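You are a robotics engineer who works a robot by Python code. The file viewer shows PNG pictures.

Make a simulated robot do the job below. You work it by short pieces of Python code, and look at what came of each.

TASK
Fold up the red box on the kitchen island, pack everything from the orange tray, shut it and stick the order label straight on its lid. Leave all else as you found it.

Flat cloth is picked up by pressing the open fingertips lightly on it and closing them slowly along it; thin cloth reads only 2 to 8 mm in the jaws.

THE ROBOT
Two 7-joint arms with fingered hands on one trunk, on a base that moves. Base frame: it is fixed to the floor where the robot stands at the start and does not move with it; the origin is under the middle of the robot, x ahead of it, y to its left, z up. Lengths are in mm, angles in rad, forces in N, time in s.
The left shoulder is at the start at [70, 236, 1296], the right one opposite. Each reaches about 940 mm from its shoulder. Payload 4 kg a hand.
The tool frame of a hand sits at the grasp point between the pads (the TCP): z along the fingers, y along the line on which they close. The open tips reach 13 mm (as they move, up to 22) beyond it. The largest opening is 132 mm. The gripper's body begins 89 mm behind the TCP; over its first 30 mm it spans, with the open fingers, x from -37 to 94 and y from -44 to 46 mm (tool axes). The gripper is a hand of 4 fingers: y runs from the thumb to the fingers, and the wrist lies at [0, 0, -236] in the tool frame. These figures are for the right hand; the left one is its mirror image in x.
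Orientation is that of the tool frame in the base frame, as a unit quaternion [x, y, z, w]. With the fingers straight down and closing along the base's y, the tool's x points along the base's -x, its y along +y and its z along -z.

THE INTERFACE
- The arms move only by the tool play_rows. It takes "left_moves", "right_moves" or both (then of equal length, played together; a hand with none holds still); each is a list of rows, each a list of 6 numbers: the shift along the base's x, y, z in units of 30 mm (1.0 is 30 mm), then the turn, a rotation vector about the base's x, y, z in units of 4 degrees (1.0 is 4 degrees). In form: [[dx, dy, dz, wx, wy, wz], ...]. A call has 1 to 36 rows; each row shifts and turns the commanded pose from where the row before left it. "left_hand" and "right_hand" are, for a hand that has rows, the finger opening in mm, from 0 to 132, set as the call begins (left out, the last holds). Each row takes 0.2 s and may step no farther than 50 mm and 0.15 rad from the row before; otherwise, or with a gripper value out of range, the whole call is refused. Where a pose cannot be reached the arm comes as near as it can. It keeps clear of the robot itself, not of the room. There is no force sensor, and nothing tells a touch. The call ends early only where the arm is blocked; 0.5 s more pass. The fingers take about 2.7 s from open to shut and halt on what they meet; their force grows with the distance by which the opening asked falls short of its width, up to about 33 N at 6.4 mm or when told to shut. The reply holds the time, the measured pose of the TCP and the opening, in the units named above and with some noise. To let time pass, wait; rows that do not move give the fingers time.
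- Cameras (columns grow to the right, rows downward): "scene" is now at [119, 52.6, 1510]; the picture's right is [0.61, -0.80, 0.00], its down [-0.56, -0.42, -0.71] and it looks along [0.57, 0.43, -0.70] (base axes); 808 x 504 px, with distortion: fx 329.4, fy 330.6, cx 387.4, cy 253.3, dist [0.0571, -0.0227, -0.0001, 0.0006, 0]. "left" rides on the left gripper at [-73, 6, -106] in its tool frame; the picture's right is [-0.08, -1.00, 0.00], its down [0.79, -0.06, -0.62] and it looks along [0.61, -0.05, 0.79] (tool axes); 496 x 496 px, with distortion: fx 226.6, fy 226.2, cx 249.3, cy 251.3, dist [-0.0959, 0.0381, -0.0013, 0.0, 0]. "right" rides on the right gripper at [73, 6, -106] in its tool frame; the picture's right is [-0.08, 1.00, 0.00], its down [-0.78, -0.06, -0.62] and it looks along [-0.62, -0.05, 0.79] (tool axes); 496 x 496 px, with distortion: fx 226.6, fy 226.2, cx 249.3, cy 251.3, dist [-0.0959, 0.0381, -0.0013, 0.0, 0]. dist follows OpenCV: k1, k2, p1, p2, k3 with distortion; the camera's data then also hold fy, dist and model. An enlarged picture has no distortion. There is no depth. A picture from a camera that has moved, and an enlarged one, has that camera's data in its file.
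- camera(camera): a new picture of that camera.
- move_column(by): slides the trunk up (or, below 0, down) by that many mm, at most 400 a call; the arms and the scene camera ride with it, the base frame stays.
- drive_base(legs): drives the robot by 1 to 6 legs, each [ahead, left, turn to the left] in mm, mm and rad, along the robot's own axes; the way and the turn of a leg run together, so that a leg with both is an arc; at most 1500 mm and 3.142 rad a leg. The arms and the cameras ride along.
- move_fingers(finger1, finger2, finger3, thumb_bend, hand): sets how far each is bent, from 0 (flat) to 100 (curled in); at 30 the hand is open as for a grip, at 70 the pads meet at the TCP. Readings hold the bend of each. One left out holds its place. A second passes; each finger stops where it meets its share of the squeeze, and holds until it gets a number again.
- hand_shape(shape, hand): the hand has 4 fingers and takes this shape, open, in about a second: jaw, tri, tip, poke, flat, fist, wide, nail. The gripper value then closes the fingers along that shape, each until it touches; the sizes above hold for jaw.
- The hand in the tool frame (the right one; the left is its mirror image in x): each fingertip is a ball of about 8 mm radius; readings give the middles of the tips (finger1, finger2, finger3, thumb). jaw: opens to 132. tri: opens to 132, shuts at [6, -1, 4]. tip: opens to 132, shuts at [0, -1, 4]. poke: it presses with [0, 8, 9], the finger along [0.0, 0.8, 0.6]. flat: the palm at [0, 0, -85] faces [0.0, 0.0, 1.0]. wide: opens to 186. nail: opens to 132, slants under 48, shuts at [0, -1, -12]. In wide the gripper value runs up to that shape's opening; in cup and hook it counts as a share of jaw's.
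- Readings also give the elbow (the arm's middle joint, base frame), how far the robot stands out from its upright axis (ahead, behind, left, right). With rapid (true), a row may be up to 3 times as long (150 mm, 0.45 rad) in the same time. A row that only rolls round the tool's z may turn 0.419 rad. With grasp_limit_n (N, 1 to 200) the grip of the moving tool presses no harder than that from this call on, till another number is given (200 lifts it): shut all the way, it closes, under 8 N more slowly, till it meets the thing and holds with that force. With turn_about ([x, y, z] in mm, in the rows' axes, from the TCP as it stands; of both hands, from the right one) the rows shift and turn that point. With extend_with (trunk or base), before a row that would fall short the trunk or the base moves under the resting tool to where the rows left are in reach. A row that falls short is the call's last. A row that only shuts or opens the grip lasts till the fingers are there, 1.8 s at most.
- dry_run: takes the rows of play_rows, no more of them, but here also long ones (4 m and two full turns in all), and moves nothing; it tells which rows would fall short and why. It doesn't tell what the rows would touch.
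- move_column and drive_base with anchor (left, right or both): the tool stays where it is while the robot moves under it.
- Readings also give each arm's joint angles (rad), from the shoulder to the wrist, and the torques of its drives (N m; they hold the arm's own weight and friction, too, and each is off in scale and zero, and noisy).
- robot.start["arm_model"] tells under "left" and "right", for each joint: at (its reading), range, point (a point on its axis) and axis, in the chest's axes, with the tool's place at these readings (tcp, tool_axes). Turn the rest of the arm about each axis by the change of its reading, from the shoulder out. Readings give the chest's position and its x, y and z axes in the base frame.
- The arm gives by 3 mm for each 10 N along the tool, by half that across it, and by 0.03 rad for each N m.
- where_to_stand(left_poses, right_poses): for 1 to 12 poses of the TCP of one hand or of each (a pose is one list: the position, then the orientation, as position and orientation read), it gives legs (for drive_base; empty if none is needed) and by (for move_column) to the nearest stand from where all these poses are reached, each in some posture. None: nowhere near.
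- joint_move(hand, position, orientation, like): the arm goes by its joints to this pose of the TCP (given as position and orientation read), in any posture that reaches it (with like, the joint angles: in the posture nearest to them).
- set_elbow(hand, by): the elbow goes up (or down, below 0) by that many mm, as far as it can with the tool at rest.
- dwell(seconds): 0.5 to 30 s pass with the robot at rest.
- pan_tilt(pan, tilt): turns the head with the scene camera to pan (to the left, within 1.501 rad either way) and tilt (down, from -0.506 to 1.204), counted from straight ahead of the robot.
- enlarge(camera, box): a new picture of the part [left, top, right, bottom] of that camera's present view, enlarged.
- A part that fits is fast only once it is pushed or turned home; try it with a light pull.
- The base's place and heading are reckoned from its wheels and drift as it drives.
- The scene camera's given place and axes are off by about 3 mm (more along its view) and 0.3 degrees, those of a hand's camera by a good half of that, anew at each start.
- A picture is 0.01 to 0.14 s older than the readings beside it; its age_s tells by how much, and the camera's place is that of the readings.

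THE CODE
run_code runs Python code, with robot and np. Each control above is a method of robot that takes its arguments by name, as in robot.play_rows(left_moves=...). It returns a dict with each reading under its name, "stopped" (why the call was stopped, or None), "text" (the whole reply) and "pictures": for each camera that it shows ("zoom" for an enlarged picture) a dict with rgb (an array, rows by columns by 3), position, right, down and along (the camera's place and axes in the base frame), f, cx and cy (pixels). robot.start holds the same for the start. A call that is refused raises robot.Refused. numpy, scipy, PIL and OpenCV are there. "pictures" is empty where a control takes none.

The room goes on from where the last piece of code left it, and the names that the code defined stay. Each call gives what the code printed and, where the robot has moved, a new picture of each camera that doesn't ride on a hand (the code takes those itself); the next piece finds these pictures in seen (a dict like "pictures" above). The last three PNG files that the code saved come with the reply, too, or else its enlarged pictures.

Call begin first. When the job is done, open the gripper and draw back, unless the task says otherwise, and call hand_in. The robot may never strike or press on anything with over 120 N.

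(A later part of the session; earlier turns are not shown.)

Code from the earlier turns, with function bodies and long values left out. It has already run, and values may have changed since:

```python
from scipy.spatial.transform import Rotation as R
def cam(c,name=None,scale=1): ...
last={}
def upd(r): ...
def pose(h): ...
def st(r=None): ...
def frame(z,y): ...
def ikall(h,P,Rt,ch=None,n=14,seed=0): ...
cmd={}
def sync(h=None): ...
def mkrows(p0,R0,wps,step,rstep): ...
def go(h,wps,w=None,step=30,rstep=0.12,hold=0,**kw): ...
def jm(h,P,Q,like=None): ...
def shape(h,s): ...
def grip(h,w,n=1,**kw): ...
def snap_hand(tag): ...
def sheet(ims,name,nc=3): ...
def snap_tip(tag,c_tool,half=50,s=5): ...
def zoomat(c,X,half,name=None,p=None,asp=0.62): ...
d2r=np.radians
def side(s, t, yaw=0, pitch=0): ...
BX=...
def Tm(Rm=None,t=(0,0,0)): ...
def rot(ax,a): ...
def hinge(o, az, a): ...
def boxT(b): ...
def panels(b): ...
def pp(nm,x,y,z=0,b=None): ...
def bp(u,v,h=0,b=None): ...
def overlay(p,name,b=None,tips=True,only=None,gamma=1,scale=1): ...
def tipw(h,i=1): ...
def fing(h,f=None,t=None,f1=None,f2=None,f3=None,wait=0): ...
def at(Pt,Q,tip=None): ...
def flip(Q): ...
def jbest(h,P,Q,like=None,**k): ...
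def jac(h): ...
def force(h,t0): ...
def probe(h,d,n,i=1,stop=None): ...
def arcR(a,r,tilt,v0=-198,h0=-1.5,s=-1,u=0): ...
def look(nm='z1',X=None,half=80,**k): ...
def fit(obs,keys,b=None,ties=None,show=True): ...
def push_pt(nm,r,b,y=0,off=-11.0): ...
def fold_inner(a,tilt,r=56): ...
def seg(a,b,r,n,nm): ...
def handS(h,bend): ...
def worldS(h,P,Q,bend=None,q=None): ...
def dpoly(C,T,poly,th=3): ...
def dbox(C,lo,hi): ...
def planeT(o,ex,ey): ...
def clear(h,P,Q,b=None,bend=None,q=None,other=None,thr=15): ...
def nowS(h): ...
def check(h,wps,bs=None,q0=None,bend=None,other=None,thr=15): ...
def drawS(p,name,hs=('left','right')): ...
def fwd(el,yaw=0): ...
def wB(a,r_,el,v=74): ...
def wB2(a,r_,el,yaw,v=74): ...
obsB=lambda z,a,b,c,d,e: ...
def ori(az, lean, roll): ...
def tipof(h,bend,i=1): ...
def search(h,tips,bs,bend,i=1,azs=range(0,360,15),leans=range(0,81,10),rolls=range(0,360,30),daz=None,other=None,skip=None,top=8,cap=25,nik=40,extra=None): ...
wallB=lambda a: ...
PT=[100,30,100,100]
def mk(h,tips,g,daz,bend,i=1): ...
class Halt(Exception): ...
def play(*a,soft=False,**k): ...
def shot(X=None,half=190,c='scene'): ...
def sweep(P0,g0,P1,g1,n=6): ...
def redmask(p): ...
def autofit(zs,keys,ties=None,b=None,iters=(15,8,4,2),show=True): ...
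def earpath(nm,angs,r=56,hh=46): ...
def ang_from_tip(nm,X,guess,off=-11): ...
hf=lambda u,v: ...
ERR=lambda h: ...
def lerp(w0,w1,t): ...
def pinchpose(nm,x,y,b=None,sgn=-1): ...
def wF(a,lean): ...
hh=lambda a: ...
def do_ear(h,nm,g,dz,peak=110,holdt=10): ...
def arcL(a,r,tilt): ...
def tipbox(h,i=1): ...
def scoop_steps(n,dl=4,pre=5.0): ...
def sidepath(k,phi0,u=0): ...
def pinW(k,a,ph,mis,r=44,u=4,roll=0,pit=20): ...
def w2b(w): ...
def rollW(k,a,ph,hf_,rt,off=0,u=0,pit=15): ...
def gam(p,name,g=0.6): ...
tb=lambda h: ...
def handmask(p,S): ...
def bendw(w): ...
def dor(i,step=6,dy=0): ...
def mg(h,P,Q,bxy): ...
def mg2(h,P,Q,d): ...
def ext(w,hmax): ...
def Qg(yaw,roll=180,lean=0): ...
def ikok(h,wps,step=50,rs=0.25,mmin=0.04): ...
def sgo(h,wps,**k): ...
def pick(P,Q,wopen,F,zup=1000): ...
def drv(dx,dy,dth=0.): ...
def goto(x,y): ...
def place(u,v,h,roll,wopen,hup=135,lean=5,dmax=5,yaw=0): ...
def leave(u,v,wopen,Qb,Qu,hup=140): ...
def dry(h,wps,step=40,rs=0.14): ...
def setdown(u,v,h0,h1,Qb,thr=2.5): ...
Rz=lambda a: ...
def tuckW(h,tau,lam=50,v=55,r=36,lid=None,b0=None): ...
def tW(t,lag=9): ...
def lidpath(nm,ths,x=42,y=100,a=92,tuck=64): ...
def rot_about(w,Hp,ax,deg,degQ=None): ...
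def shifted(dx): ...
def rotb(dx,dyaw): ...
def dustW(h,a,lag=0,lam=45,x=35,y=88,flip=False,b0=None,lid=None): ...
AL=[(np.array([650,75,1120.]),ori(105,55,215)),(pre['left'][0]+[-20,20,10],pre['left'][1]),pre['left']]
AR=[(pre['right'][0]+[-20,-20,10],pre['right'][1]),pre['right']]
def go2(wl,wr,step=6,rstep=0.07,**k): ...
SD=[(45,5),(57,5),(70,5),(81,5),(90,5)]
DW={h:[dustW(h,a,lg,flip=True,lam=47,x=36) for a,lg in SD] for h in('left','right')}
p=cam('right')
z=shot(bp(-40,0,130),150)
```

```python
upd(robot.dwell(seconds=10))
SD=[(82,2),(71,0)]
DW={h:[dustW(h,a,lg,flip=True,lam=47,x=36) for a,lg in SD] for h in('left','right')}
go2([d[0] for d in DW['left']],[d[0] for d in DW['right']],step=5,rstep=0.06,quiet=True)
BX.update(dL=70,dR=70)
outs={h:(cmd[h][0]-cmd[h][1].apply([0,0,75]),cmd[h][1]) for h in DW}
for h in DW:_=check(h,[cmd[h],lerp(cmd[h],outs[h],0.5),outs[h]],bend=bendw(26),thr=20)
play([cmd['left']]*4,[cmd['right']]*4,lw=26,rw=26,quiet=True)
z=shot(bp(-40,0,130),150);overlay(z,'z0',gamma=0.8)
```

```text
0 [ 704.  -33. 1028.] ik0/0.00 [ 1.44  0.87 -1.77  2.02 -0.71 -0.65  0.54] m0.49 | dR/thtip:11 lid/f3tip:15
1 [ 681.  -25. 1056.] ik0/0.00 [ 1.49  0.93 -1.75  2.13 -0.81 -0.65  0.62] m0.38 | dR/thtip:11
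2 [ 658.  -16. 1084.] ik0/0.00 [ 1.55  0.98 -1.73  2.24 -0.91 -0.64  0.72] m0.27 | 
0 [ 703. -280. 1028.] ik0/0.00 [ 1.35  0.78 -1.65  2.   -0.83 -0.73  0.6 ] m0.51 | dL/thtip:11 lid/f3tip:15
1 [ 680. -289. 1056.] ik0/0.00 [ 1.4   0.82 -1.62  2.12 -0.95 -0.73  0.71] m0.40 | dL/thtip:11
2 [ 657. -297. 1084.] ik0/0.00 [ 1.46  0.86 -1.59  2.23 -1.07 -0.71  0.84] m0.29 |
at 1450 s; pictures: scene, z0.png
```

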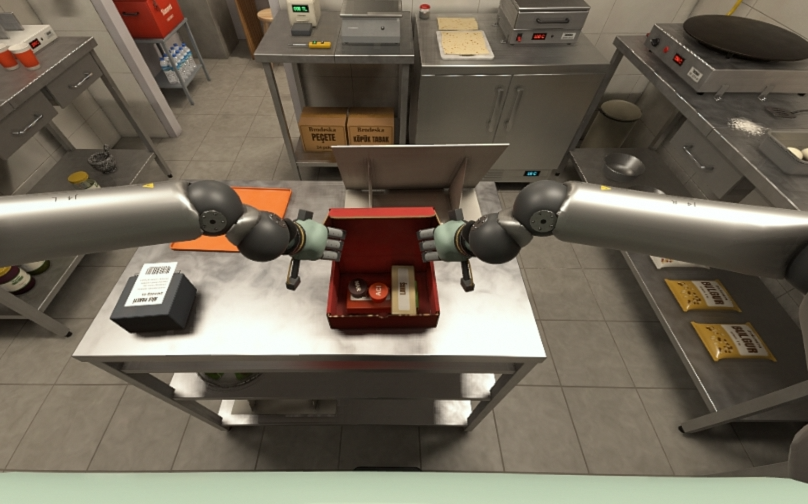

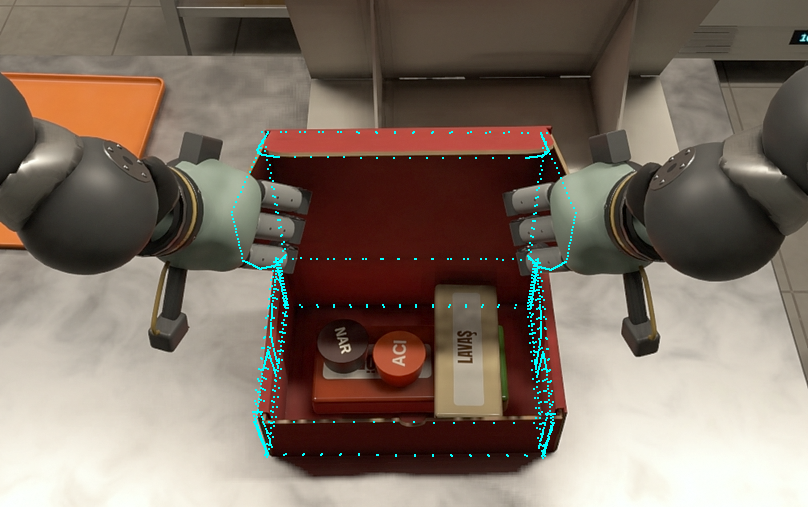

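```python
go2([outs['left']],[outs['right']],step=10,quiet=True)
go2([(np.array([660,90,1110.]),ori(110,60,-60))],[(np.array([660,-405,1110.]),ori(250,60,60))],step=25,rstep=0.12,quiet=True,lw=132,rw=132,grasp_limit_n=200)
play([cmd['left']]*4,[cmd['right']]*4,quiet=True);st()
fing('left',f1=100,f2=30,f3=100,t=100);fing('right',f1=100,f2=30,f3=100,t=100,wait=1.5)
z=shot(bp(-30,0,120),130);autofit(z,['x','y','yaw','lid','dL','dR']);overlay(z,'z0',gamma=0.8);print(last['left_bend'],last['right_bend'])
```

```text
t=1455.6 stopped=None
 left p=[660.6, 89.0, 1109.9] y=[-0.9  -0.07 -0.43] z=[ 0.3  -0.81 -0.5 ] w=131.8 jaw
 right p=[659.6, -404.0, 1109.6] y=[-0.9   0.06 -0.43] z=[ 0.29  0.82 -0.5 ] w=131.8 jaw
left bend [66.0, 30.0, 67.0, 78.0] [[-23.2, 13.5, 7.2], [0.1, 73.8, 6.7], [23.0, 11.2, 6.2], [-0.1, 13.7, -8.0]]
right bend [91.0, 30.0, 92.0, 100.0] [[23.0, -21.7, -25.9], [-0.6, 74.2, 5.1], [-22.8, -22.8, -27.0], [-0.2, 27.0, -37.5]]
{'x': 654.6, 'y': -161.3, 'yaw': -178.9, 'lid': -1.2, 'dL': 69.3, 'dR': 65.8} n 233 med 0.64 inl 0.76
[100.0, 30.0, 100.0, 100.0] [91.0, 30.0, 92.0, 100.0]
at 1460 s; pictures: scene, z0.png
```

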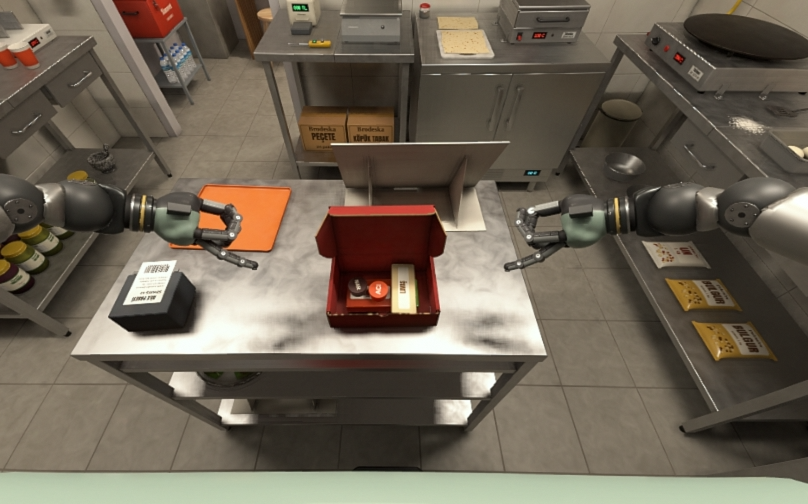

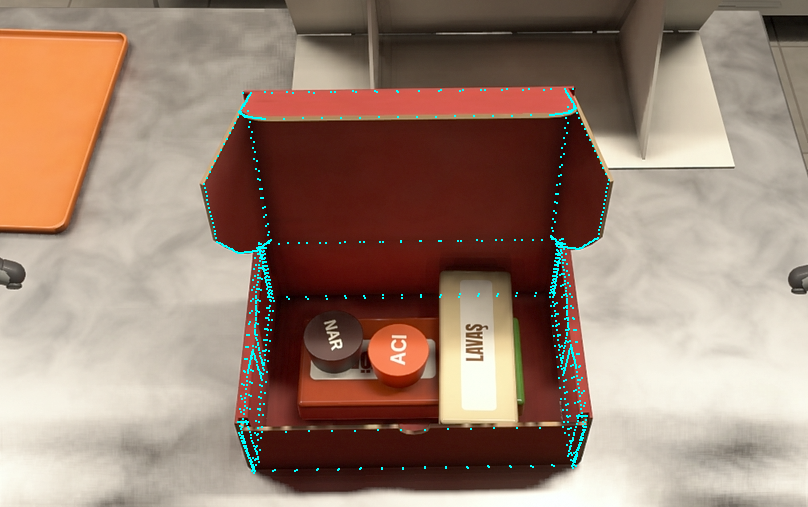

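```python
def sidetip(h,th,a,x=38,y=105,off=0):
    nm='dL' if h=='right' else 'dR';b=dict(BX);b.update(lid=th,dL=a,dR=a)
    sg=np.sign(panels(b)[nm][1][2][1]);return pp(nm,x,sg*y,-11-off,b),b
SS=[(0,67,14),(0,67,0),(0,82,0),(0,95,0),(15,95,0),(30,95,0),(45,95,0),(58,93,0)]
res={}
for h,azs in(('right',range(250,281,10)),('left',range(80,111,10))):
    T_=[sidetip(h,th,a,off=o_) for th,a,o_ in SS];print([(np.linalg.inv(boxT(BX))@np.r_[t[0],1])[:3].round().tolist() for t in T_])
    res[h]=search(h,[t[0] for t in T_],[t[1] for t in T_],PT,azs=azs,leans=(60,70,80),rolls=(0,30,60,330,300),top=6)
```

```text
[[-60.0, 148.0, 178.0], [-55.0, 135.0, 178.0], [-50.0, 126.0, 178.0], [-47.0, 118.0, 178.0], [-21.0, 118.0, 166.0], [1.0, 118.0, 147.0], [18.0, 118.0, 123.0], [27.0, 119.0, 99.0]]
((260, 80, 60), np.float64(20.0), np.float64(0.89), array([ 1.15,  0.85, -1.64,  1.31, -0.05,  0.87, -1.02]))
((270, 80, 60), np.float64(19.7), np.float64(0.73), array([ 1.21,  0.72, -1.67,  1.11, -0.18,  1.1 , -1.12]))
((270, 80, 30), np.float64(19.3), np.float64(0.8), array([ 1.27,  0.82, -1.73,  1.32, -0.1 ,  1.01, -1.55]))
((280, 80, 0), np.float64(18.8), np.float64(0.66), array([ 1.36,  0.81, -1.85,  1.33, -0.1 ,  1.15, -2.1 ]))
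((260, 70, 60), np.float64(18.6), np.float64(0.86), array([ 1.27,  0.86, -1.68,  1.39, -0.26,  0.73, -1.07]))
((250, 80, 60), np.float64(18.4), np.float64(0.88), array([ 1.11,  0.95, -1.64,  1.49,  0.07,  0.64, -0.95]))
[[-60.0, -148.0, 178.0], [-55.0, -135.0, 178.0], [-50.0, -126.0, 178.0], [-47.0, -118.0, 178.0], [-21.0, -118.0, 166.0], [1.0, -118.0, 147.0], [18.0, -118.0, 123.0], [27.0, -119.0, 99.0]]
((100, 80, 300), np.float64(20.2), np.float64(0.79), array([ 1.2 ,  0.88, -1.74,  1.3 ,  0.06,  0.93, -0.95]))
((90, 80, 300), np.float64(19.5), np.float64(0.68), array([ 1.23,  0.75, -1.75,  1.1 , -0.05,  1.16, -1.03]))
((90, 80, 330), np.float64(19.1), np.float64(0.69), array([ 1.31,  0.86, -1.83,  1.31,  0.02,  1.06, -1.48]))
((110, 80, 300), np.float64(18.8), np.float64(0.78), array([ 1.17,  0.99, -1.75,  1.47,  0.16,  0.7 , -0.9 ]))
((80, 80, 30), np.float64(18.8), np.float64(0.35), array([ 1.44,  0.92, -2.06,  1.45,  0.13,  1.15, -2.54]))
((80, 80, 60), np.float64(18.7), np.float64(0.37), array([ 1.07,  0.96, -1.45,  1.44, -0.69,  1.09,  2.64]))
at 1460 s; pictures: none, as the robot has not moved
```

```python
GS={'right':(268,76,20),'left':(92,76,-20)}
def sideW(h,th,a,**k):
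    t,b=sidetip(h,th,a,**k);return at(t,ori(*GS[h]),tipof(h,PT))
AP={}
for h in GS:
    W=[sideW(h,th,a,off=o_) for th,a,o_ in SS];s=1 if h=='left' else -1
    AP[h]=[(W[0][0]+[-10,45*s,10],W[0][1]),W[0]]
    _=check(h,mkrows(*cmd[h],AP[h],60,0.5),bend=PT,thr=25)
    r=dry(h,AP[h]+W[1:],step=60,rs=0.3);assert 'every row' in r['text']
go2(AP['left'][:1],AP['right'][:1],step=20,rstep=0.12,quiet=True);sync()
go2(AP['left'][1:],AP['right'][1:],step=10)
print(tb('left')[1],tb('right')[1])
z=shot(bp(-30,0,120),130);overlay(z,'z0',gamma=0.8)
```

```text
0 [ 697. -374. 1115.] ik0/0.00 [ 1.36  1.15 -1.69  1.6  -0.32  0.78 -1.41] m0.87 | 
1 [ 733. -342. 1120.] ik0/0.00 [ 1.38  0.9  -1.76  1.27 -0.22  1.09 -1.76] m0.81 | 
2 [ 743. -297. 1110.] ik0/0.00 [ 1.34  0.82 -1.73  1.26 -0.21  1.02 -1.74] m0.83 | dL/f2tip:15
12 every row is in reach
right fingertips at the last pose, as now bent (base frame): [[685.0, -293.0, 1049.0], [631.0, -281.0, 962.0], [642.0, -289.0, 1065.0], [646.0, -312.0, 1015.0]]
0 [ 694.   56. 1115.] ik0/0.00 [ 1.45  1.17 -1.83  1.56 -0.26  0.87 -1.4 ] m0.74 | 
1 [ 728.   22. 1120.] ik0/0.00 [ 1.42  0.93 -1.86  1.25 -0.11  1.15 -1.7 ] m0.71 | 
2 [ 738.  -23. 1110.] ik0/0.00 [ 1.38  0.86 -1.83  1.25 -0.09  1.07 -1.68] m0.74 | dR/f2tip:12
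12 every row is in reach
left fingertips at the last pose, as now bent (base frame): [[680.0, -14.0, 1054.0], [626.0, -45.0, 962.0], [637.0, -19.0, 1069.0], [642.0, -10.0, 1017.0]]
t=1464.8 stopped=None
 left p=[737.6, -23.7, 1111.4] y=[-0.35  0.22 -0.91] z=[ 0.04 -0.97 -0.24] w=38.4 fingers
 right p=[744.7, -297.2, 1110.2] y=[-0.35 -0.22 -0.91] z=[ 0.04  0.97 -0.25] w=38.3 fingers
   left err [-0.2 -0.4  1.8] [ 0.2 -0.1  0.1] q [ 1.39  0.88 -1.82  1.3  -0.12  1.04 -1.69]
   right err [ 1.3 -0.2  0.6] [-0.2 -0.1 -0.1] q [ 1.35  0.84 -1.73  1.28 -0.22  1.01 -1.75]
[ -60.1 -146.   179.2] [-61.1 148.3 178.2]
at 1465 s; pictures: scene, z0.png
```

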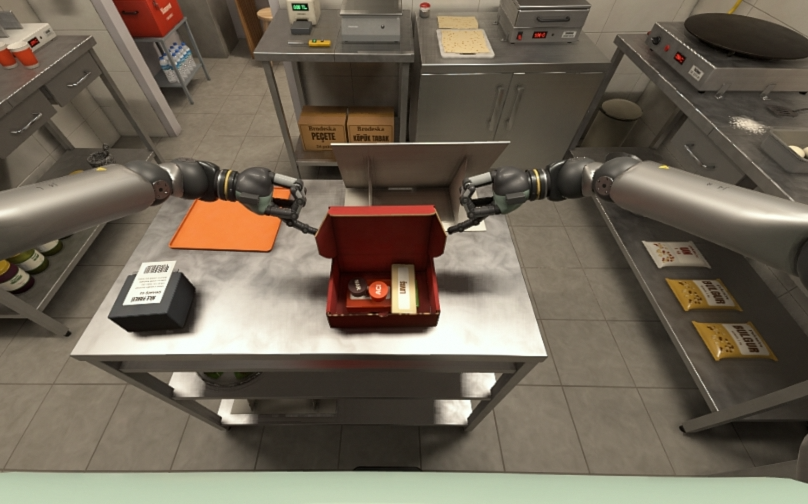

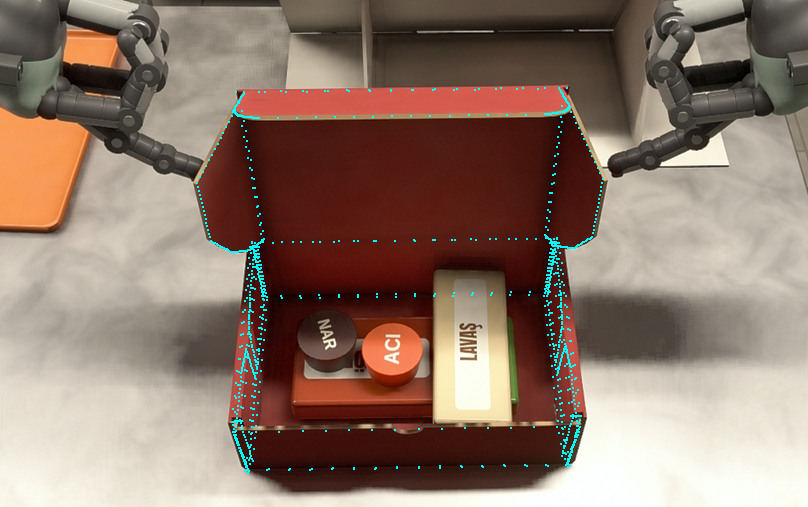

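```python
def both(S,step=4,**k): return go2([sideW('left',*s) for s in S],[sideW('right',*s) for s in S],step=step,quiet=True,**k)
both([(0,67),(0,82),(0,95),(12,95)])
BX.update(lid=12,dL=95,dR=95);print(tb('left')[1],tb('right')[1])
z=shot(bp(-30,0,120),110);overlay(z,'z0',gamma=0.8)
z=zoomat('scene',bp(-50,110,100),32);gam(z,'z1',0.6)
z=zoomat('scene',bp(-50,-110,100),32);gam(z,'z2',0.6)
```

```text
[ -23.9 -115.9  169.8] [-25.4 119.6 168.1]
at 1469 s; pictures: scene, z0.png, z1.png, z2.png
```

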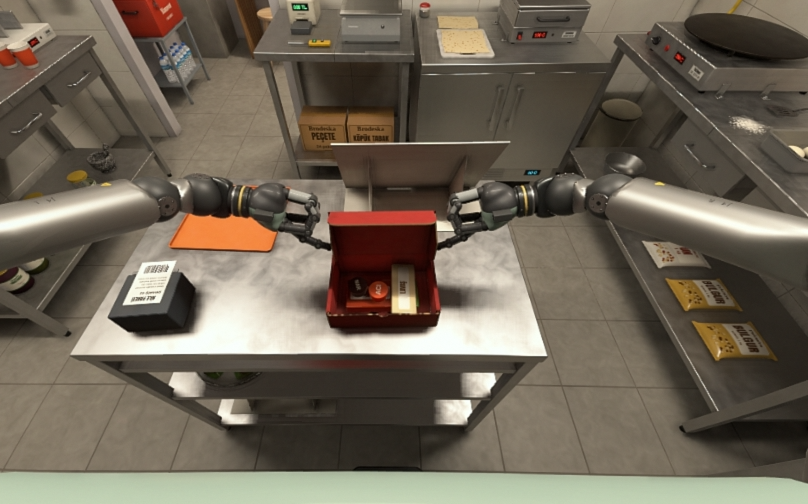

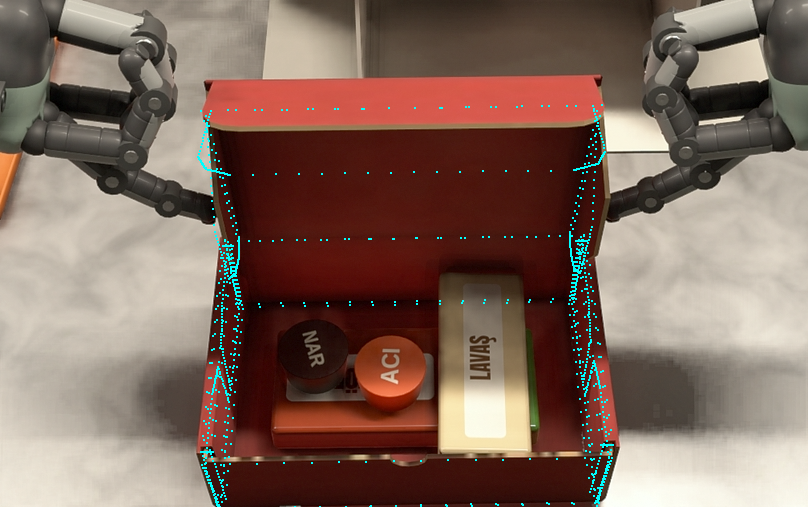

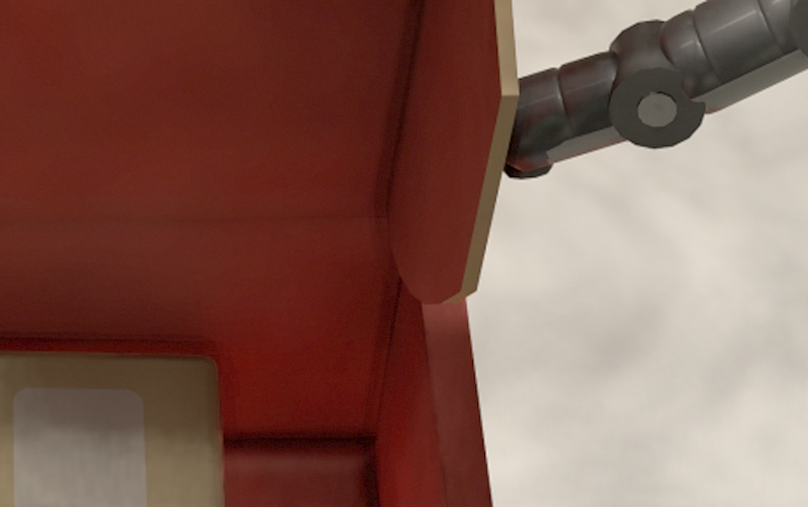

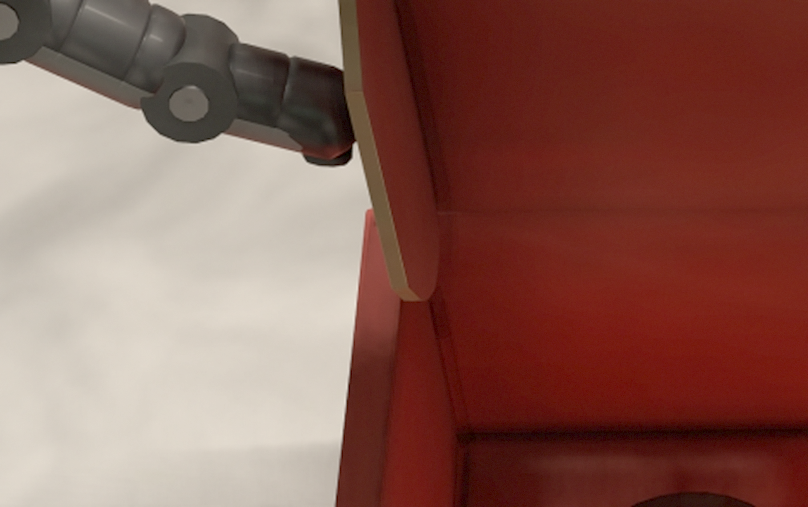

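```python
both([(4,85),(0,70)])
go2([(cmd['left'][0]+[0,70,10],cmd['left'][1])],[(cmd['right'][0]+[0,-70,10],cmd['right'][1])],step=15,quiet=True)
play([cmd['left']]*9,[cmd['right']]*9,lw=132,rw=132,quiet=True);play([cmd['left']]*8,[cmd['right']]*8,lw=37,rw=37,quiet=True)
BX.update(lid=0,dL=70,dR=72)
z=shot(bp(-30,0,120),130);autofit(z,['x','y','yaw','lid','dL','dR']);overlay(z,'z0',gamma=0.8)
print(last['left_fingertips'],last['right_fingertips'],last['left_bend'])
def cornW(h,th,vf=114.5,out=0,back=0,y=110,tilt=0):
    b=dict(BX);b.update(lid=th,dL=92,dR=92);T=panels(b)['lid'][0];s=np.sign(T[1,1])*(1 if h=='left' else -1)
    ey,eo,ex=T[:3,0],s*T[:3,1],T[:3,2];O=T[:3,3]+ey*y
    Xf=O+ex*(38-back)+eo*(vf+out);Xt=O+ex*(-11.5-back)+eo*(vf-18.5+out)
    yy=(Xf-Xt)/np.linalg.norm(Xf-Xt);zz=-eo-(-eo@yy)*yy;zz/=np.linalg.norm(zz)
    zz=zz*np.cos(d2r(tilt))-ey*np.sin(d2r(tilt))
    return at((Xf+Xt)/2,frame(zz,yy),np.array([0,-0.5,4.5])),b
for d in [(0,0,0),(50,0,-80)]:
    print(d,[[mg2(h,*cornW(h,th,out=o_)[0],d) for th,o_ in((0,40),(0,0),(30,0),(55,0))] for h in('left','right')])
```

```text
{'x': 654.8, 'y': -161.6, 'yaw': -179.0, 'lid': -1.8, 'dL': 69.8, 'dR': 71.3} n 232 med 0.63 inl 0.68
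[[-22.8, 25.3, 4.7], [0.8, 26.6, 4.4], [22.3, 25.7, 4.9], [0.6, -28.6, 3.0]] [[22.5, 26.2, 4.9], [0.0, 26.0, 5.3], [-23.6, 27.8, 5.0], [-0.2, -27.9, 2.8]] [59.0, 59.0, 59.0, 59.0]
(0, 0, 0) [[None, None, 0.58, 0.62], [None, None, 0.57, 0.68]]
(50, 0, -80) [[0.34, 0.45, 0.76, 0.62], [0.32, 0.43, 0.78, 0.73]]
at 1478 s; pictures: scene, z0.png
```

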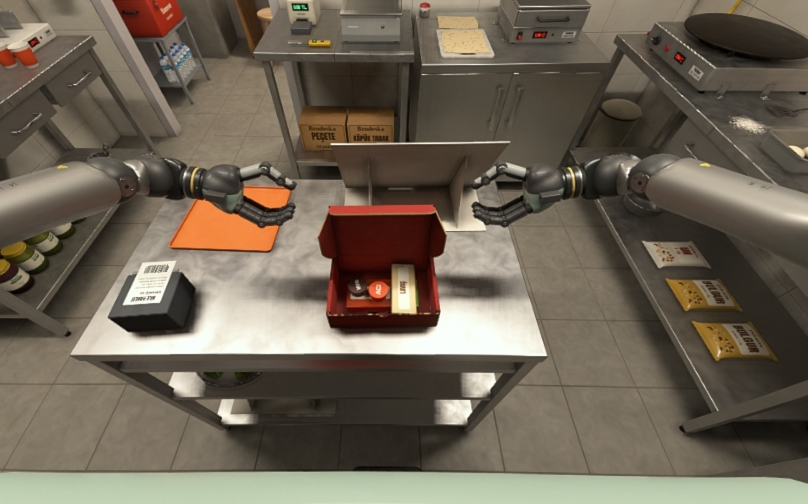

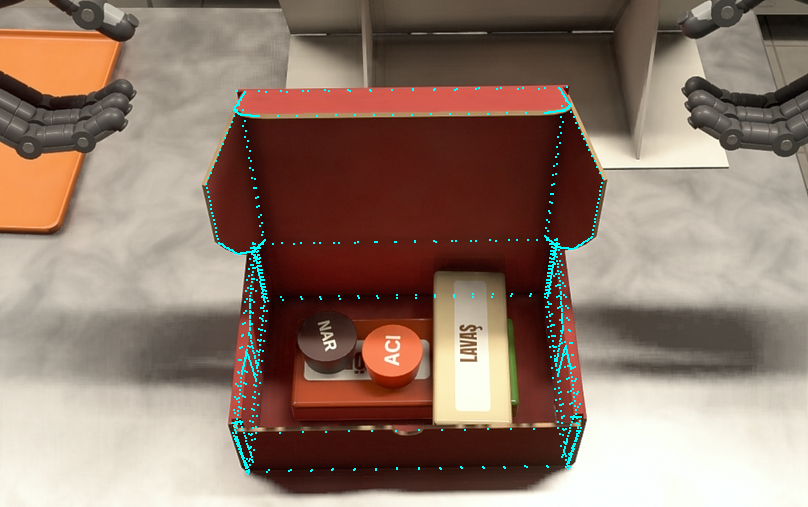

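```python
r=upd(robot.drive_base(legs=[[50.,14.,0.]],anchor='both'));sync();print(r['stopped'],last['robot x, y, heading'])
r=upd(robot.move_column(by=-80,anchor='both'));sync();print(r['stopped'],last['chest position'])
z=shot(bp(-30,0,120),150);autofit(z,['x','y','yaw','lid','dL','dR']);overlay(z,'z0',gamma=0.8)
for h in('left','right'):
    C_=[cornW(h,-1,out=55,back=5),cornW(h,-1,out=20,back=5),cornW(h,-1,back=4),cornW(h,20),cornW(h,40),cornW(h,55)]
    pl=mkrows(*cmd[h],[C_[0][0]],60,0.5)[:-1]
    _=check(h,pl+[c[0] for c in C_],[BX]*(len(pl)+2)+[c[1] for c in C_[2:]],bend=[59]*4,thr=20)
```

```text
None [151.4, -155.4, 0.002]
None [159.0, -159.9, 1292.6]
{'x': 655.7, 'y': -160.8, 'yaw': -179.1, 'lid': -1.3, 'dL': 69.6, 'dR': 71.6} n 205 med 0.61 inl 0.73
0 [ 731.   21. 1096.] ik0/0.00 [ 1.51  0.99 -1.8   1.38 -0.35  1.24 -1.39] m0.76 | 
1 [ 732.   13. 1071.] ik0/0.00 [ 1.42  0.83 -1.79  1.14 -0.46  1.46 -1.15] m0.54 | 
2 [ 733.    5. 1045.] ik0/0.00 [ 1.33  0.65 -1.81  0.87 -0.56  1.71 -0.93] m0.30 | 
3 [ 733.  -30. 1045.] ik0/0.00 [ 1.31  0.62 -1.74  0.92 -0.61  1.62 -0.94] m0.38 | dR/f2tip:1 lid/thtip:7
4 [ 733.  -50. 1045.] ik0/0.00 [ 1.29  0.61 -1.69  0.94 -0.63  1.57 -0.94] m0.43 | dR/f1tip:-6 lid/thtip:5
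5 [ 689.  -51. 1036.] ik0/0.00 [ 1.31  0.8  -1.69  1.28 -0.55  1.32 -1.19] m0.68 | dR/f1tip:-5 lid/thtip:1
6 [ 658.  -51. 1014.] ik0/0.00 [ 1.33  0.92 -1.76  1.51 -0.44  1.12 -1.45] m0.80 | dR/f1tip:-5 lid/thtip:1
7 [640. -51. 991.] ik0/0.00 [ 1.34  0.99 -1.83  1.63 -0.36  0.97 -1.67] m0.74 | dR/f1tip:-5 lid/thtip:1 R1/f1d:8 R/f1d:9 R2/f1d:11 eFR/f1d:19
0 [ 737. -344. 1096.] ik0/0.00 [ 1.49  0.96 -1.75  1.33 -0.49  1.26 -1.49] m0.75 | 
1 [ 737. -334. 1071.] ik0/0.00 [ 1.45  0.77 -1.81  1.07 -0.61  1.51 -1.29] m0.50 | 
2 [ 738. -324. 1045.] ik0/0.00 [ 1.37  0.56 -1.91  0.75 -0.68  1.81 -1.07] m0.20 | 
3 [ 737. -289. 1045.] ik0/0.00 [ 1.35  0.54 -1.83  0.8  -0.74  1.72 -1.09] m0.29 | dL/f2tip:-1 lid/thtip:7
4 [ 736. -269. 1045.] ik0/0.00 [ 1.34  0.53 -1.78  0.83 -0.78  1.66 -1.1 ] m0.34 | dL/f3tip:-6 lid/thtip:5
5 [ 693. -270. 1036.] ik0/0.00 [ 1.32  0.73 -1.66  1.19 -0.78  1.36 -1.38] m0.65 | dL/f2tip:-5 lid/thtip:1
6 [ 661. -270. 1014.] ik0/0.00 [ 1.28  0.88 -1.63  1.44 -0.67  1.13 -1.6 ] m0.79 | dL/f2tip:-5 lid/thtip:1
7 [ 644. -271.  991.] ik0/0.00 [ 1.25  0.96 -1.66  1.58 -0.57  0.99 -1.79] m0.89 | dL/f1tip:-5 lid/thtip:1 L1/f1d:8 L/f1d:9 L2/f1d:11 eFL/f1d:19
at 1482 s; pictures: scene, z0.png
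```

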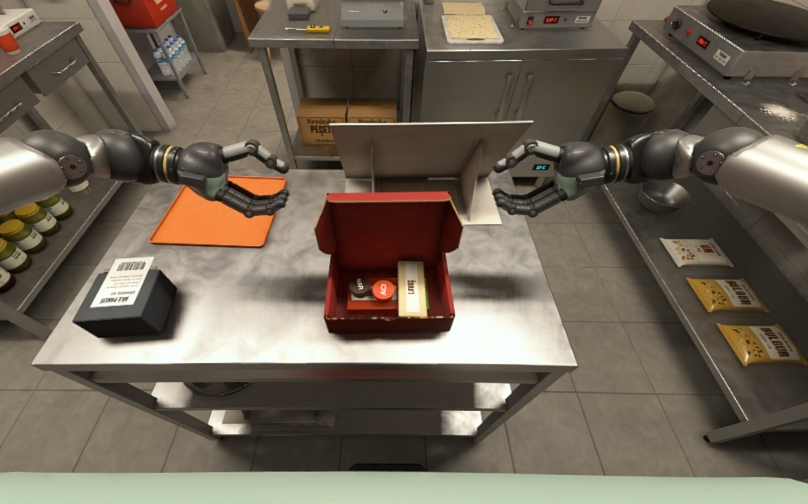

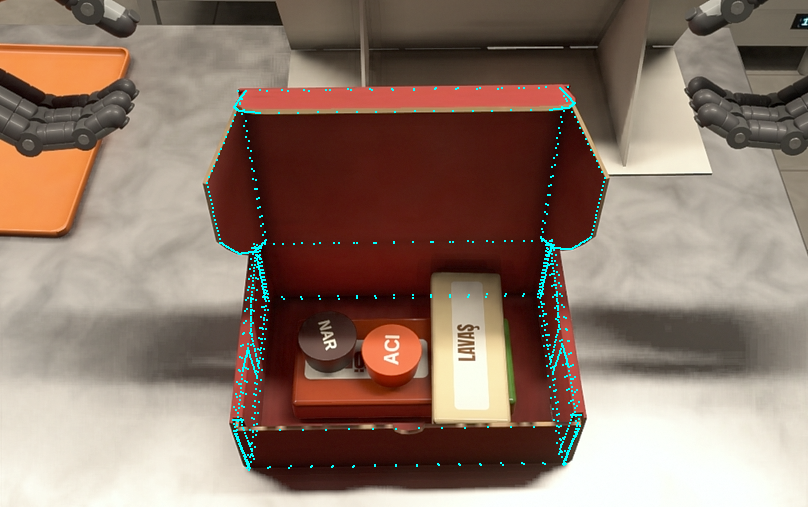

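```python
def corn(S,step=4,dl=0,dr=0,**k):
    wl=[cornW('left',th,vf=vf+dl,out=o_,back=bk)[0] for th,vf,o_,bk in S];wr=[cornW('right',th,vf=vf+dr,out=o_,back=bk)[0] for th,vf,o_,bk in S]
    return go2(wl,wr,step=step,rstep=0.12 if step>10 else 0.05,quiet=True,**k)
corn([(-1,116,55,5)],step=18);sync()
corn([(-1,116,22,5),(-1,116,8,3),(0,116,0,2)],step=4)
print(tb('left'),tb('right'))
BX.update(dL=93,dR=93,lid=0)
z=shot(bp(-30,0,120),130);overlay(z,'z0',gamma=0.8)
z=zoomat('scene',bp(-50,110,110),38);gam(z,'z1',0.6)
z=zoomat('scene',bp(-50,-110,110),38);gam(z,'z2',0.6)
```

```text
[array([ -49.4, -119.1,  160. ]), array([ -49.8, -119. ,  183.5]), array([ -50.8, -118.3,  206.4]), array([-102.5, -100.6,  181.7])] [array([-47.5, 115.6, 160.5]), array([-46.6, 115.7, 184. ]), array([-49.4, 115.3, 206.2]), array([-99.5,  98.5, 181.3])]
at 1489 s; pictures: scene, z0.png, z1.png, z2.png
```

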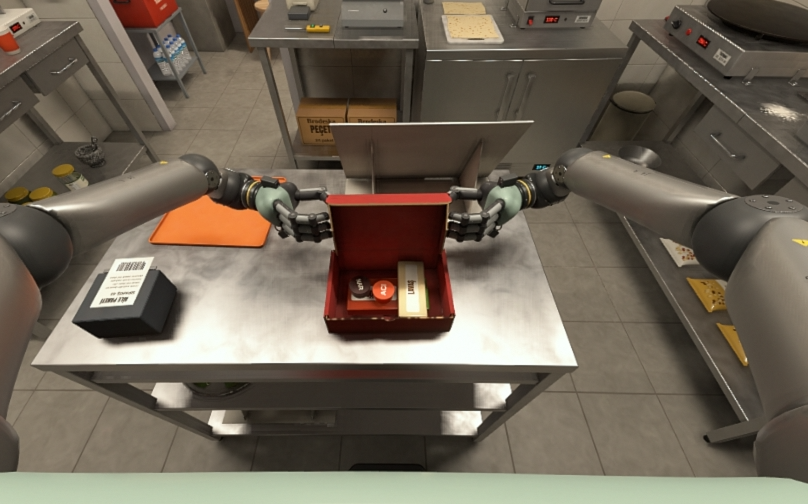

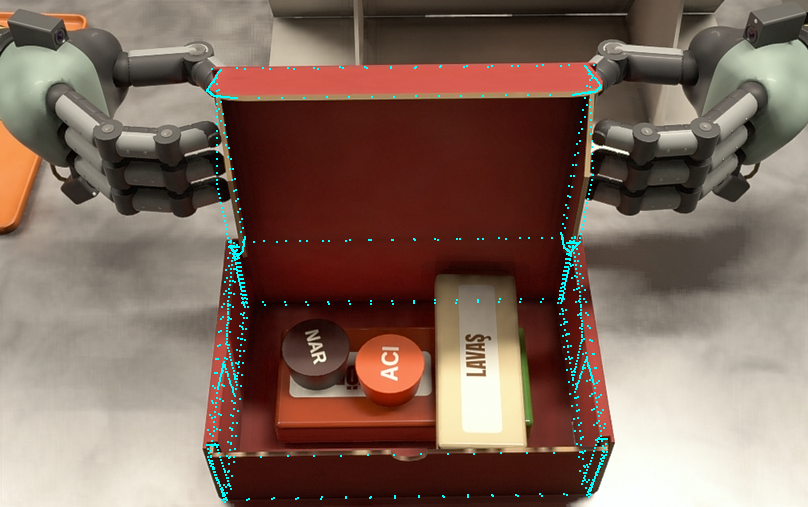

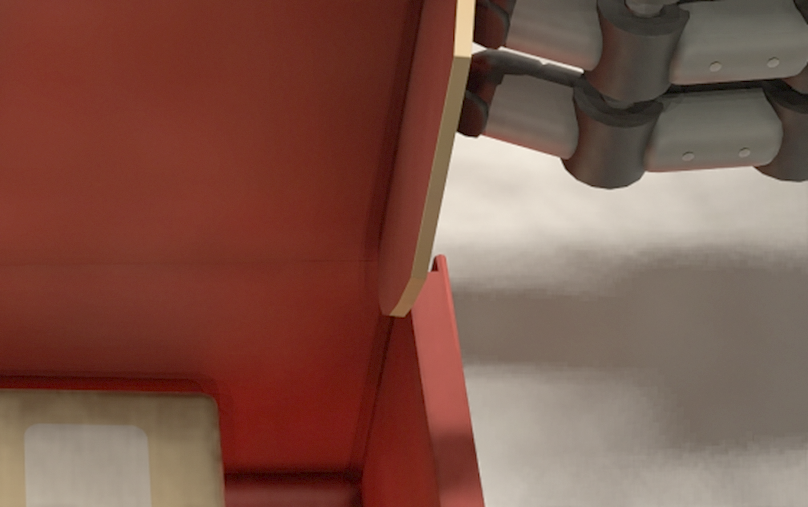

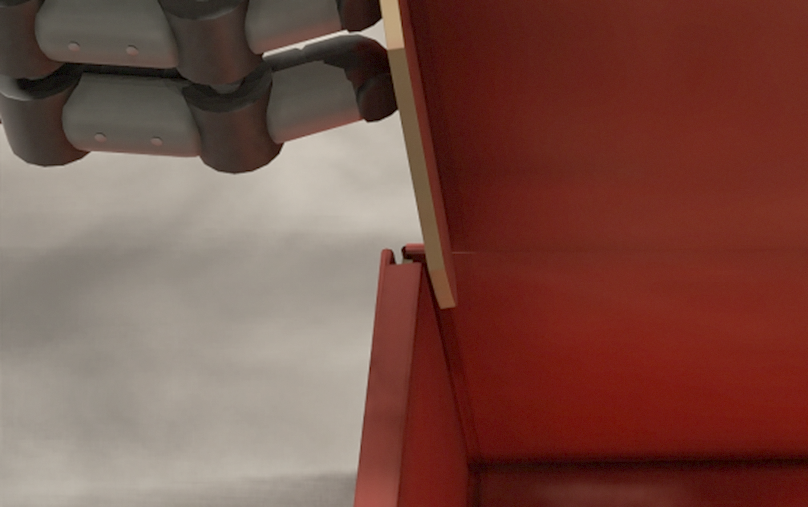

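```python
corn([(8,116,0,0),(18,116,0,0),(30,116,0,0)],step=4,dl=1.5,dr=0)
print(tb('left')[3],tb('right')[3],last['left_bend'],last['right_bend'])
BX.update(lid=28)
z=shot(bp(0,0,110),130);overlay(z,'z0',gamma=0.8)
p=cam('left');gam(p,'z1',0.6);p=cam('right');gam(p,'z2',0.6)
```

```text
[-42.7 -98.3 174.7] [-39.   97.3 174. ] [58.0, 59.0, 59.0, 58.0] [58.0, 59.0, 59.0, 59.0]
at 1493 s; pictures: scene, z0.png, z1.png, z2.png
```

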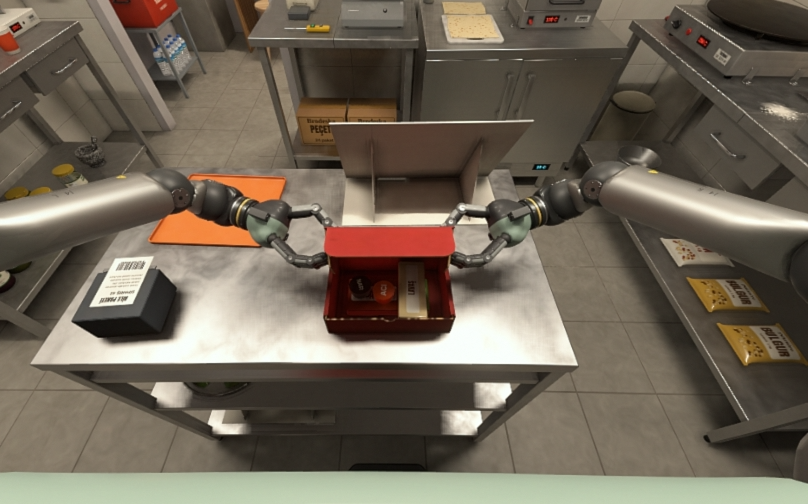

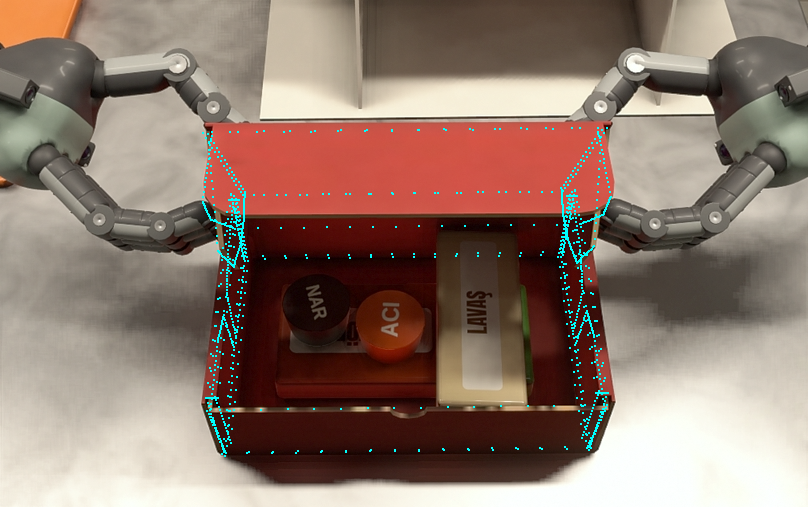

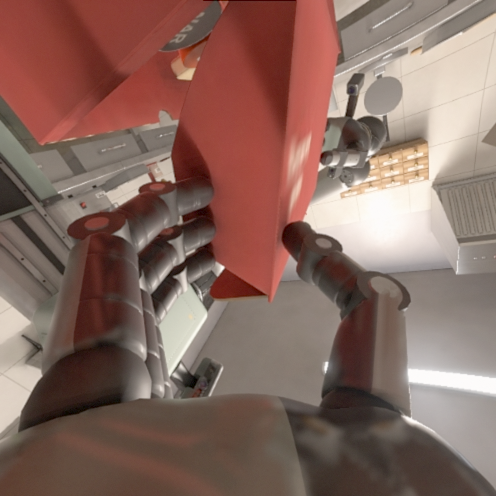

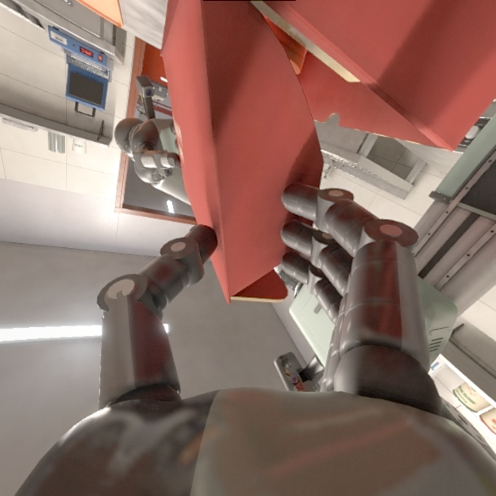

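```python
corn([(42,116,0,0),(55,116,0,0)],step=4,dl=2.5,dr=1)
print(tb('left'),tb('right'),last['left_bend'],last['right_bend'])
BX.update(lid=52)
upd(robot.dwell(seconds=8))
z=shot(bp(0,0,110),130);overlay(z,'z0',gamma=0.8)
p=cam('left');gam(p,'z1',0.6);p=cam('right');gam(p,'z2',0.6)
```

```text
[array([  11.2, -118.3,   92.9]), array([  29. , -119.2,  108.1]), array([  47.8, -119.1,  121. ]), array([  -2.8, -101.9,  148.9])] [array([ 12.4, 117.3,  93.2]), array([ 32.9, 118. , 106.1]), array([ 50.4, 117.9, 119.8]), array([  0.4, 100. , 147. ])] [59.0, 59.0, 59.0, 59.0] [59.0, 59.0, 59.0, 59.0]
at 1504 s; pictures: scene, z0.png, z1.png, z2.png
```

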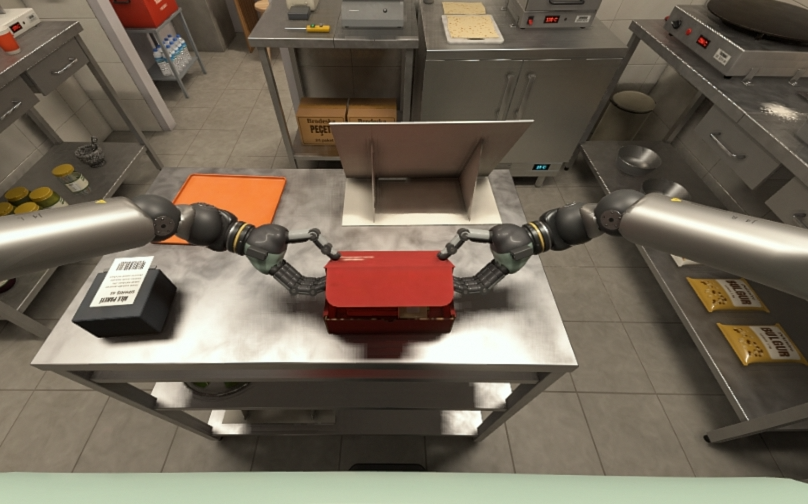

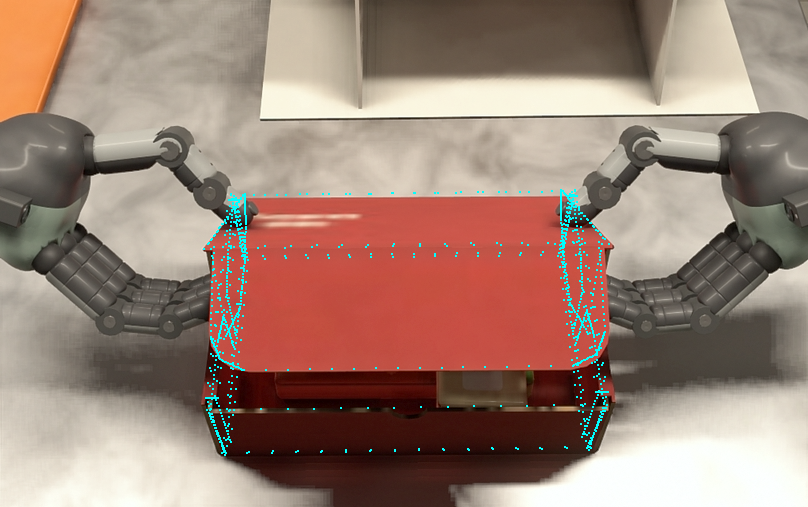

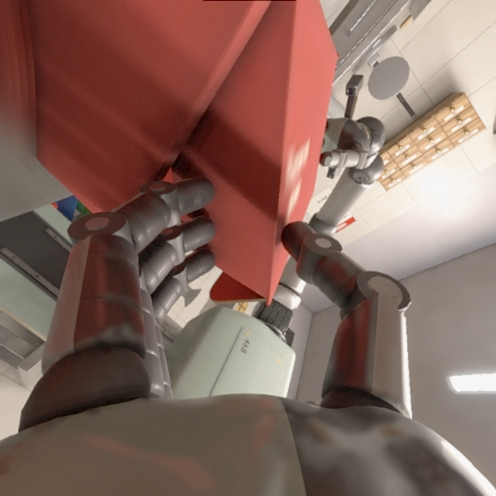

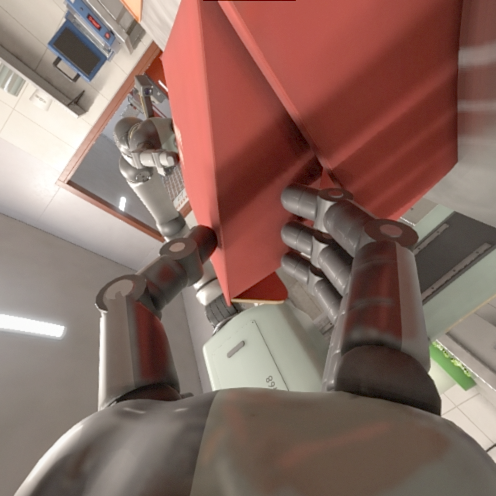

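```python
corn([(54,116,6,0),(40,116,8,3),(38,116,45,6)],step=4,dl=2.5,dr=1)
go2([(cmd['left'][0]+[-10,60,40],cmd['left'][1])],[(cmd['right'][0]+[-10,-60,40],cmd['right'][1])],step=15,quiet=True)
upd(robot.dwell(seconds=2))
BX.update(lid=42,dL=90,dR=90)
z=shot(bp(0,0,110),130);overlay(z,'z0',gamma=0.8)
p=cam('left');overlay(p,'z1',gamma=0.6);p=cam('right');overlay(p,'z2',gamma=0.6)
```

```text
at 1512 s; pictures: scene, z0.png, z1.png, z2.png
```

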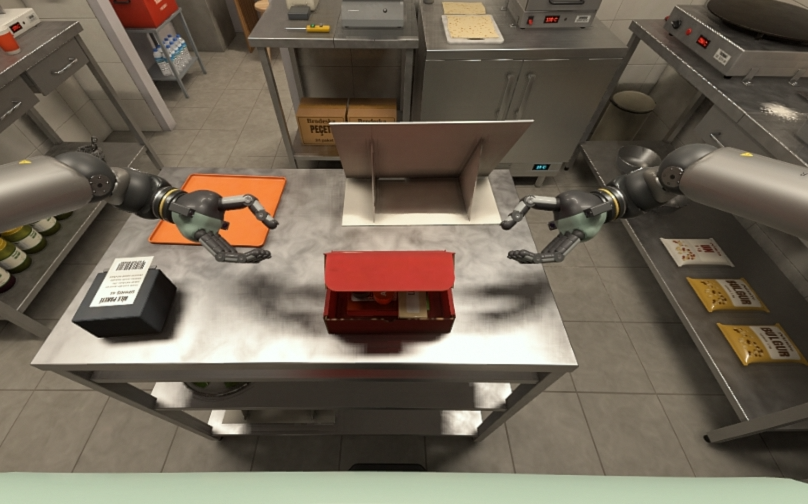

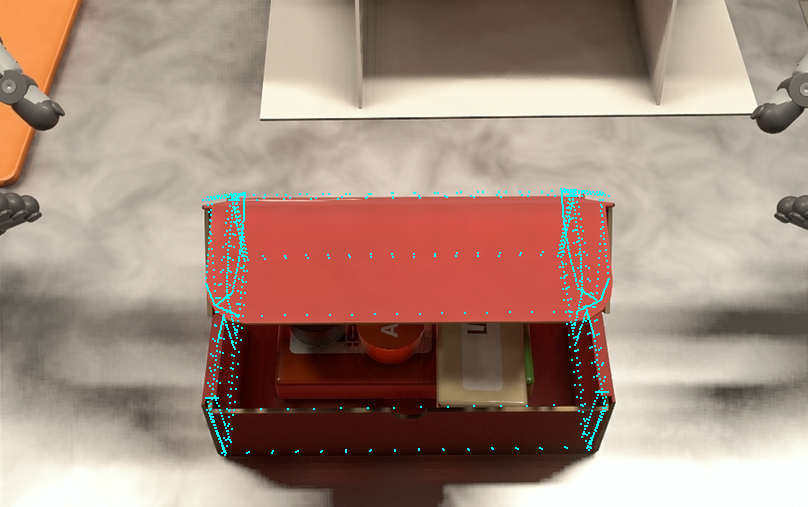

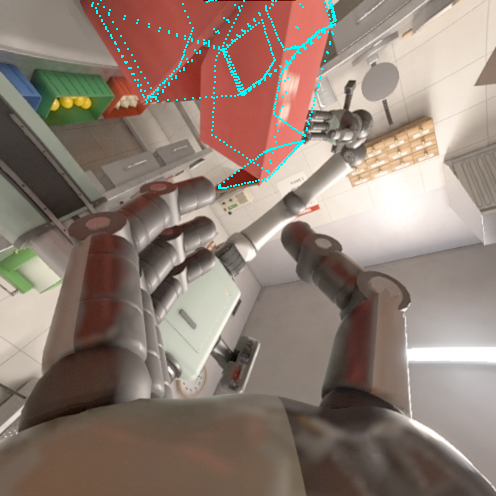

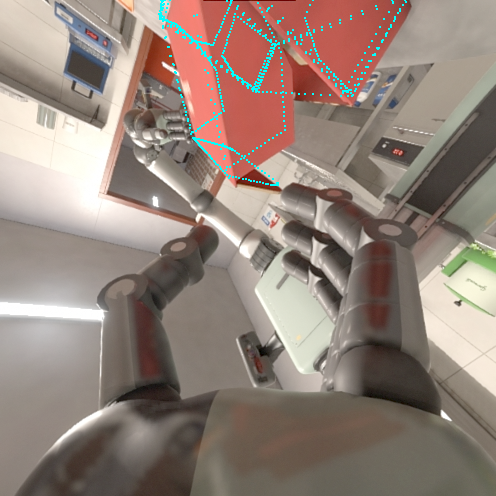

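```python
r=upd(robot.drive_base(legs=[[-70.,0.,0.]],anchor='both'));sync();print(r['stopped'],last['robot x, y, heading'])
BX.update(lid=43.5,tuck=63)
z=shot(bp(0,0,110),125);autofit(z,['x','y','yaw']);overlay(z,'z0',gamma=0.8)
F3=[32,32,32,100]
def guide(th,tau,r_,off=0,v=0):
    b=dict(BX);b.update(lid=th,tuck=tau);return pp('tuck',r_,v,-11-off,b),b
SG=[(43.5,63,52,15),(43.5,63,52,0),(45,75,50,0),(47,88,48,0),(50,100,46,0),(60,101,45,0),(71,100,44,0)]
G_=[guide(*s) for s in SG];print([(np.linalg.inv(boxT(BX))@np.r_[g[0],1])[:3].round().tolist() for g in G_])
for leans in([15,15,25,35,45,50,55],[30,30,35,42,50,55,60]):
    W=[at(g[0],ori(180+BX['yaw']+180,l,0),tipof('left',F3)) for g,l in zip(G_,leans)]
    o=ikall('left',*W[3]);print(leans,[round(a[0],2) for a in o[:3]])
    _=check('left',W,[g[1] for g in G_],q0=o[0][1],bend=F3,thr=20)
```

```text
None [86.3, -156.9, 0.004]
{'x': 652.6, 'y': -162.8, 'yaw': -179.6} n 135 med 1.18 inl 0.71
[[76.0, -0.0, 198.0], [72.0, -0.0, 184.0], [71.0, 0.0, 170.0], [68.0, 0.0, 155.0], [65.0, 0.0, 141.0], [73.0, 0.0, 115.0], [80.0, -0.0, 86.0]]
[15, 15, 25, 35, 45, 50, 55] [np.float64(0.13), np.float64(0.09), np.float64(0.07)]
0 [ 644. -163. 1085.] ik0/0.00 [ 1.99  0.18 -1.8   1.67 -1.35  0.13 -0.08] m0.12 | tuck/f1tip:15
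1 [ 647. -163. 1070.] ik0/0.00 [ 1.96  0.17 -1.82  1.66 -1.33  0.1  -0.08] m0.13 | tuck/f1tip:0
2 [ 643. -163. 1068.] ik0/0.00 [ 1.98  0.19 -1.84  1.83 -1.31 -0.1   0.07] m0.15 | tuck/f1tip:-0
3 [ 640. -163. 1063.] ik0/0.00 [ 1.99  0.15 -1.88  1.96 -1.33 -0.31  0.23] m0.14 | tuck/f1tip:0
4 [ 635. -163. 1058.] ik0/0.00 [ 1.99  0.07 -1.95  2.05 -1.39 -0.51  0.44] m0.08 | tuck/f2tip:0
5 [ 621. -163. 1036.] ik0/0.00 [ 1.98 -0.04 -2.05  2.1  -1.44 -0.63  0.65] m0.03 | tuck/f1tip:-0
6 [ 610. -163. 1010.] ik0/0.00 [ 2.   -0.23 -2.21  2.11 -1.43 -0.69  0.9 ] m0.03 | tuck/f1tip:0 F/f3tip:8
[30, 30, 35, 42, 50, 55, 60] [np.float64(0.13), np.float64(0.09), np.float64(0.09)]
0 [ 635. -163. 1101.] ik0/0.00 [ 2.08  0.18 -1.85  1.92 -1.31 -0.11  0.17] m0.15 | tuck/f1tip:15
1 [ 639. -163. 1087.] ik0/0.00 [ 2.05  0.17 -1.87  1.91 -1.3  -0.14  0.16] m0.17 | tuck/f1tip:0
2 [ 636. -163. 1078.] ik0/0.00 [ 2.05  0.15 -1.9   1.98 -1.3  -0.26  0.25] m0.17 | tuck/f1tip:-0
3 [ 634. -163. 1070.] ik0/0.00 [ 2.04  0.09 -1.95  2.05 -1.33 -0.41  0.39] m0.13 | tuck/f1tip:0
4 [ 630. -163. 1062.] ik0/0.00 [ 2.04 -0.   -2.02  2.1  -1.41 -0.57  0.59] m0.06 | tuck/f1tip:-0
5 [ 616. -163. 1039.] ik0/0.00 [ 2.05 -0.17 -2.15  2.14 -1.43 -0.65  0.84] m0.03 | tuck/f1tip:-0
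6 [ 604. -163. 1013.] ik3/0.01 [ 2.06 -0.37 -2.3   2.13 -1.44 -0.69  1.08] m0.03 | tuck/f1tip:0 F/f3tip:8
at 1514 s; pictures: scene, z0.png
```

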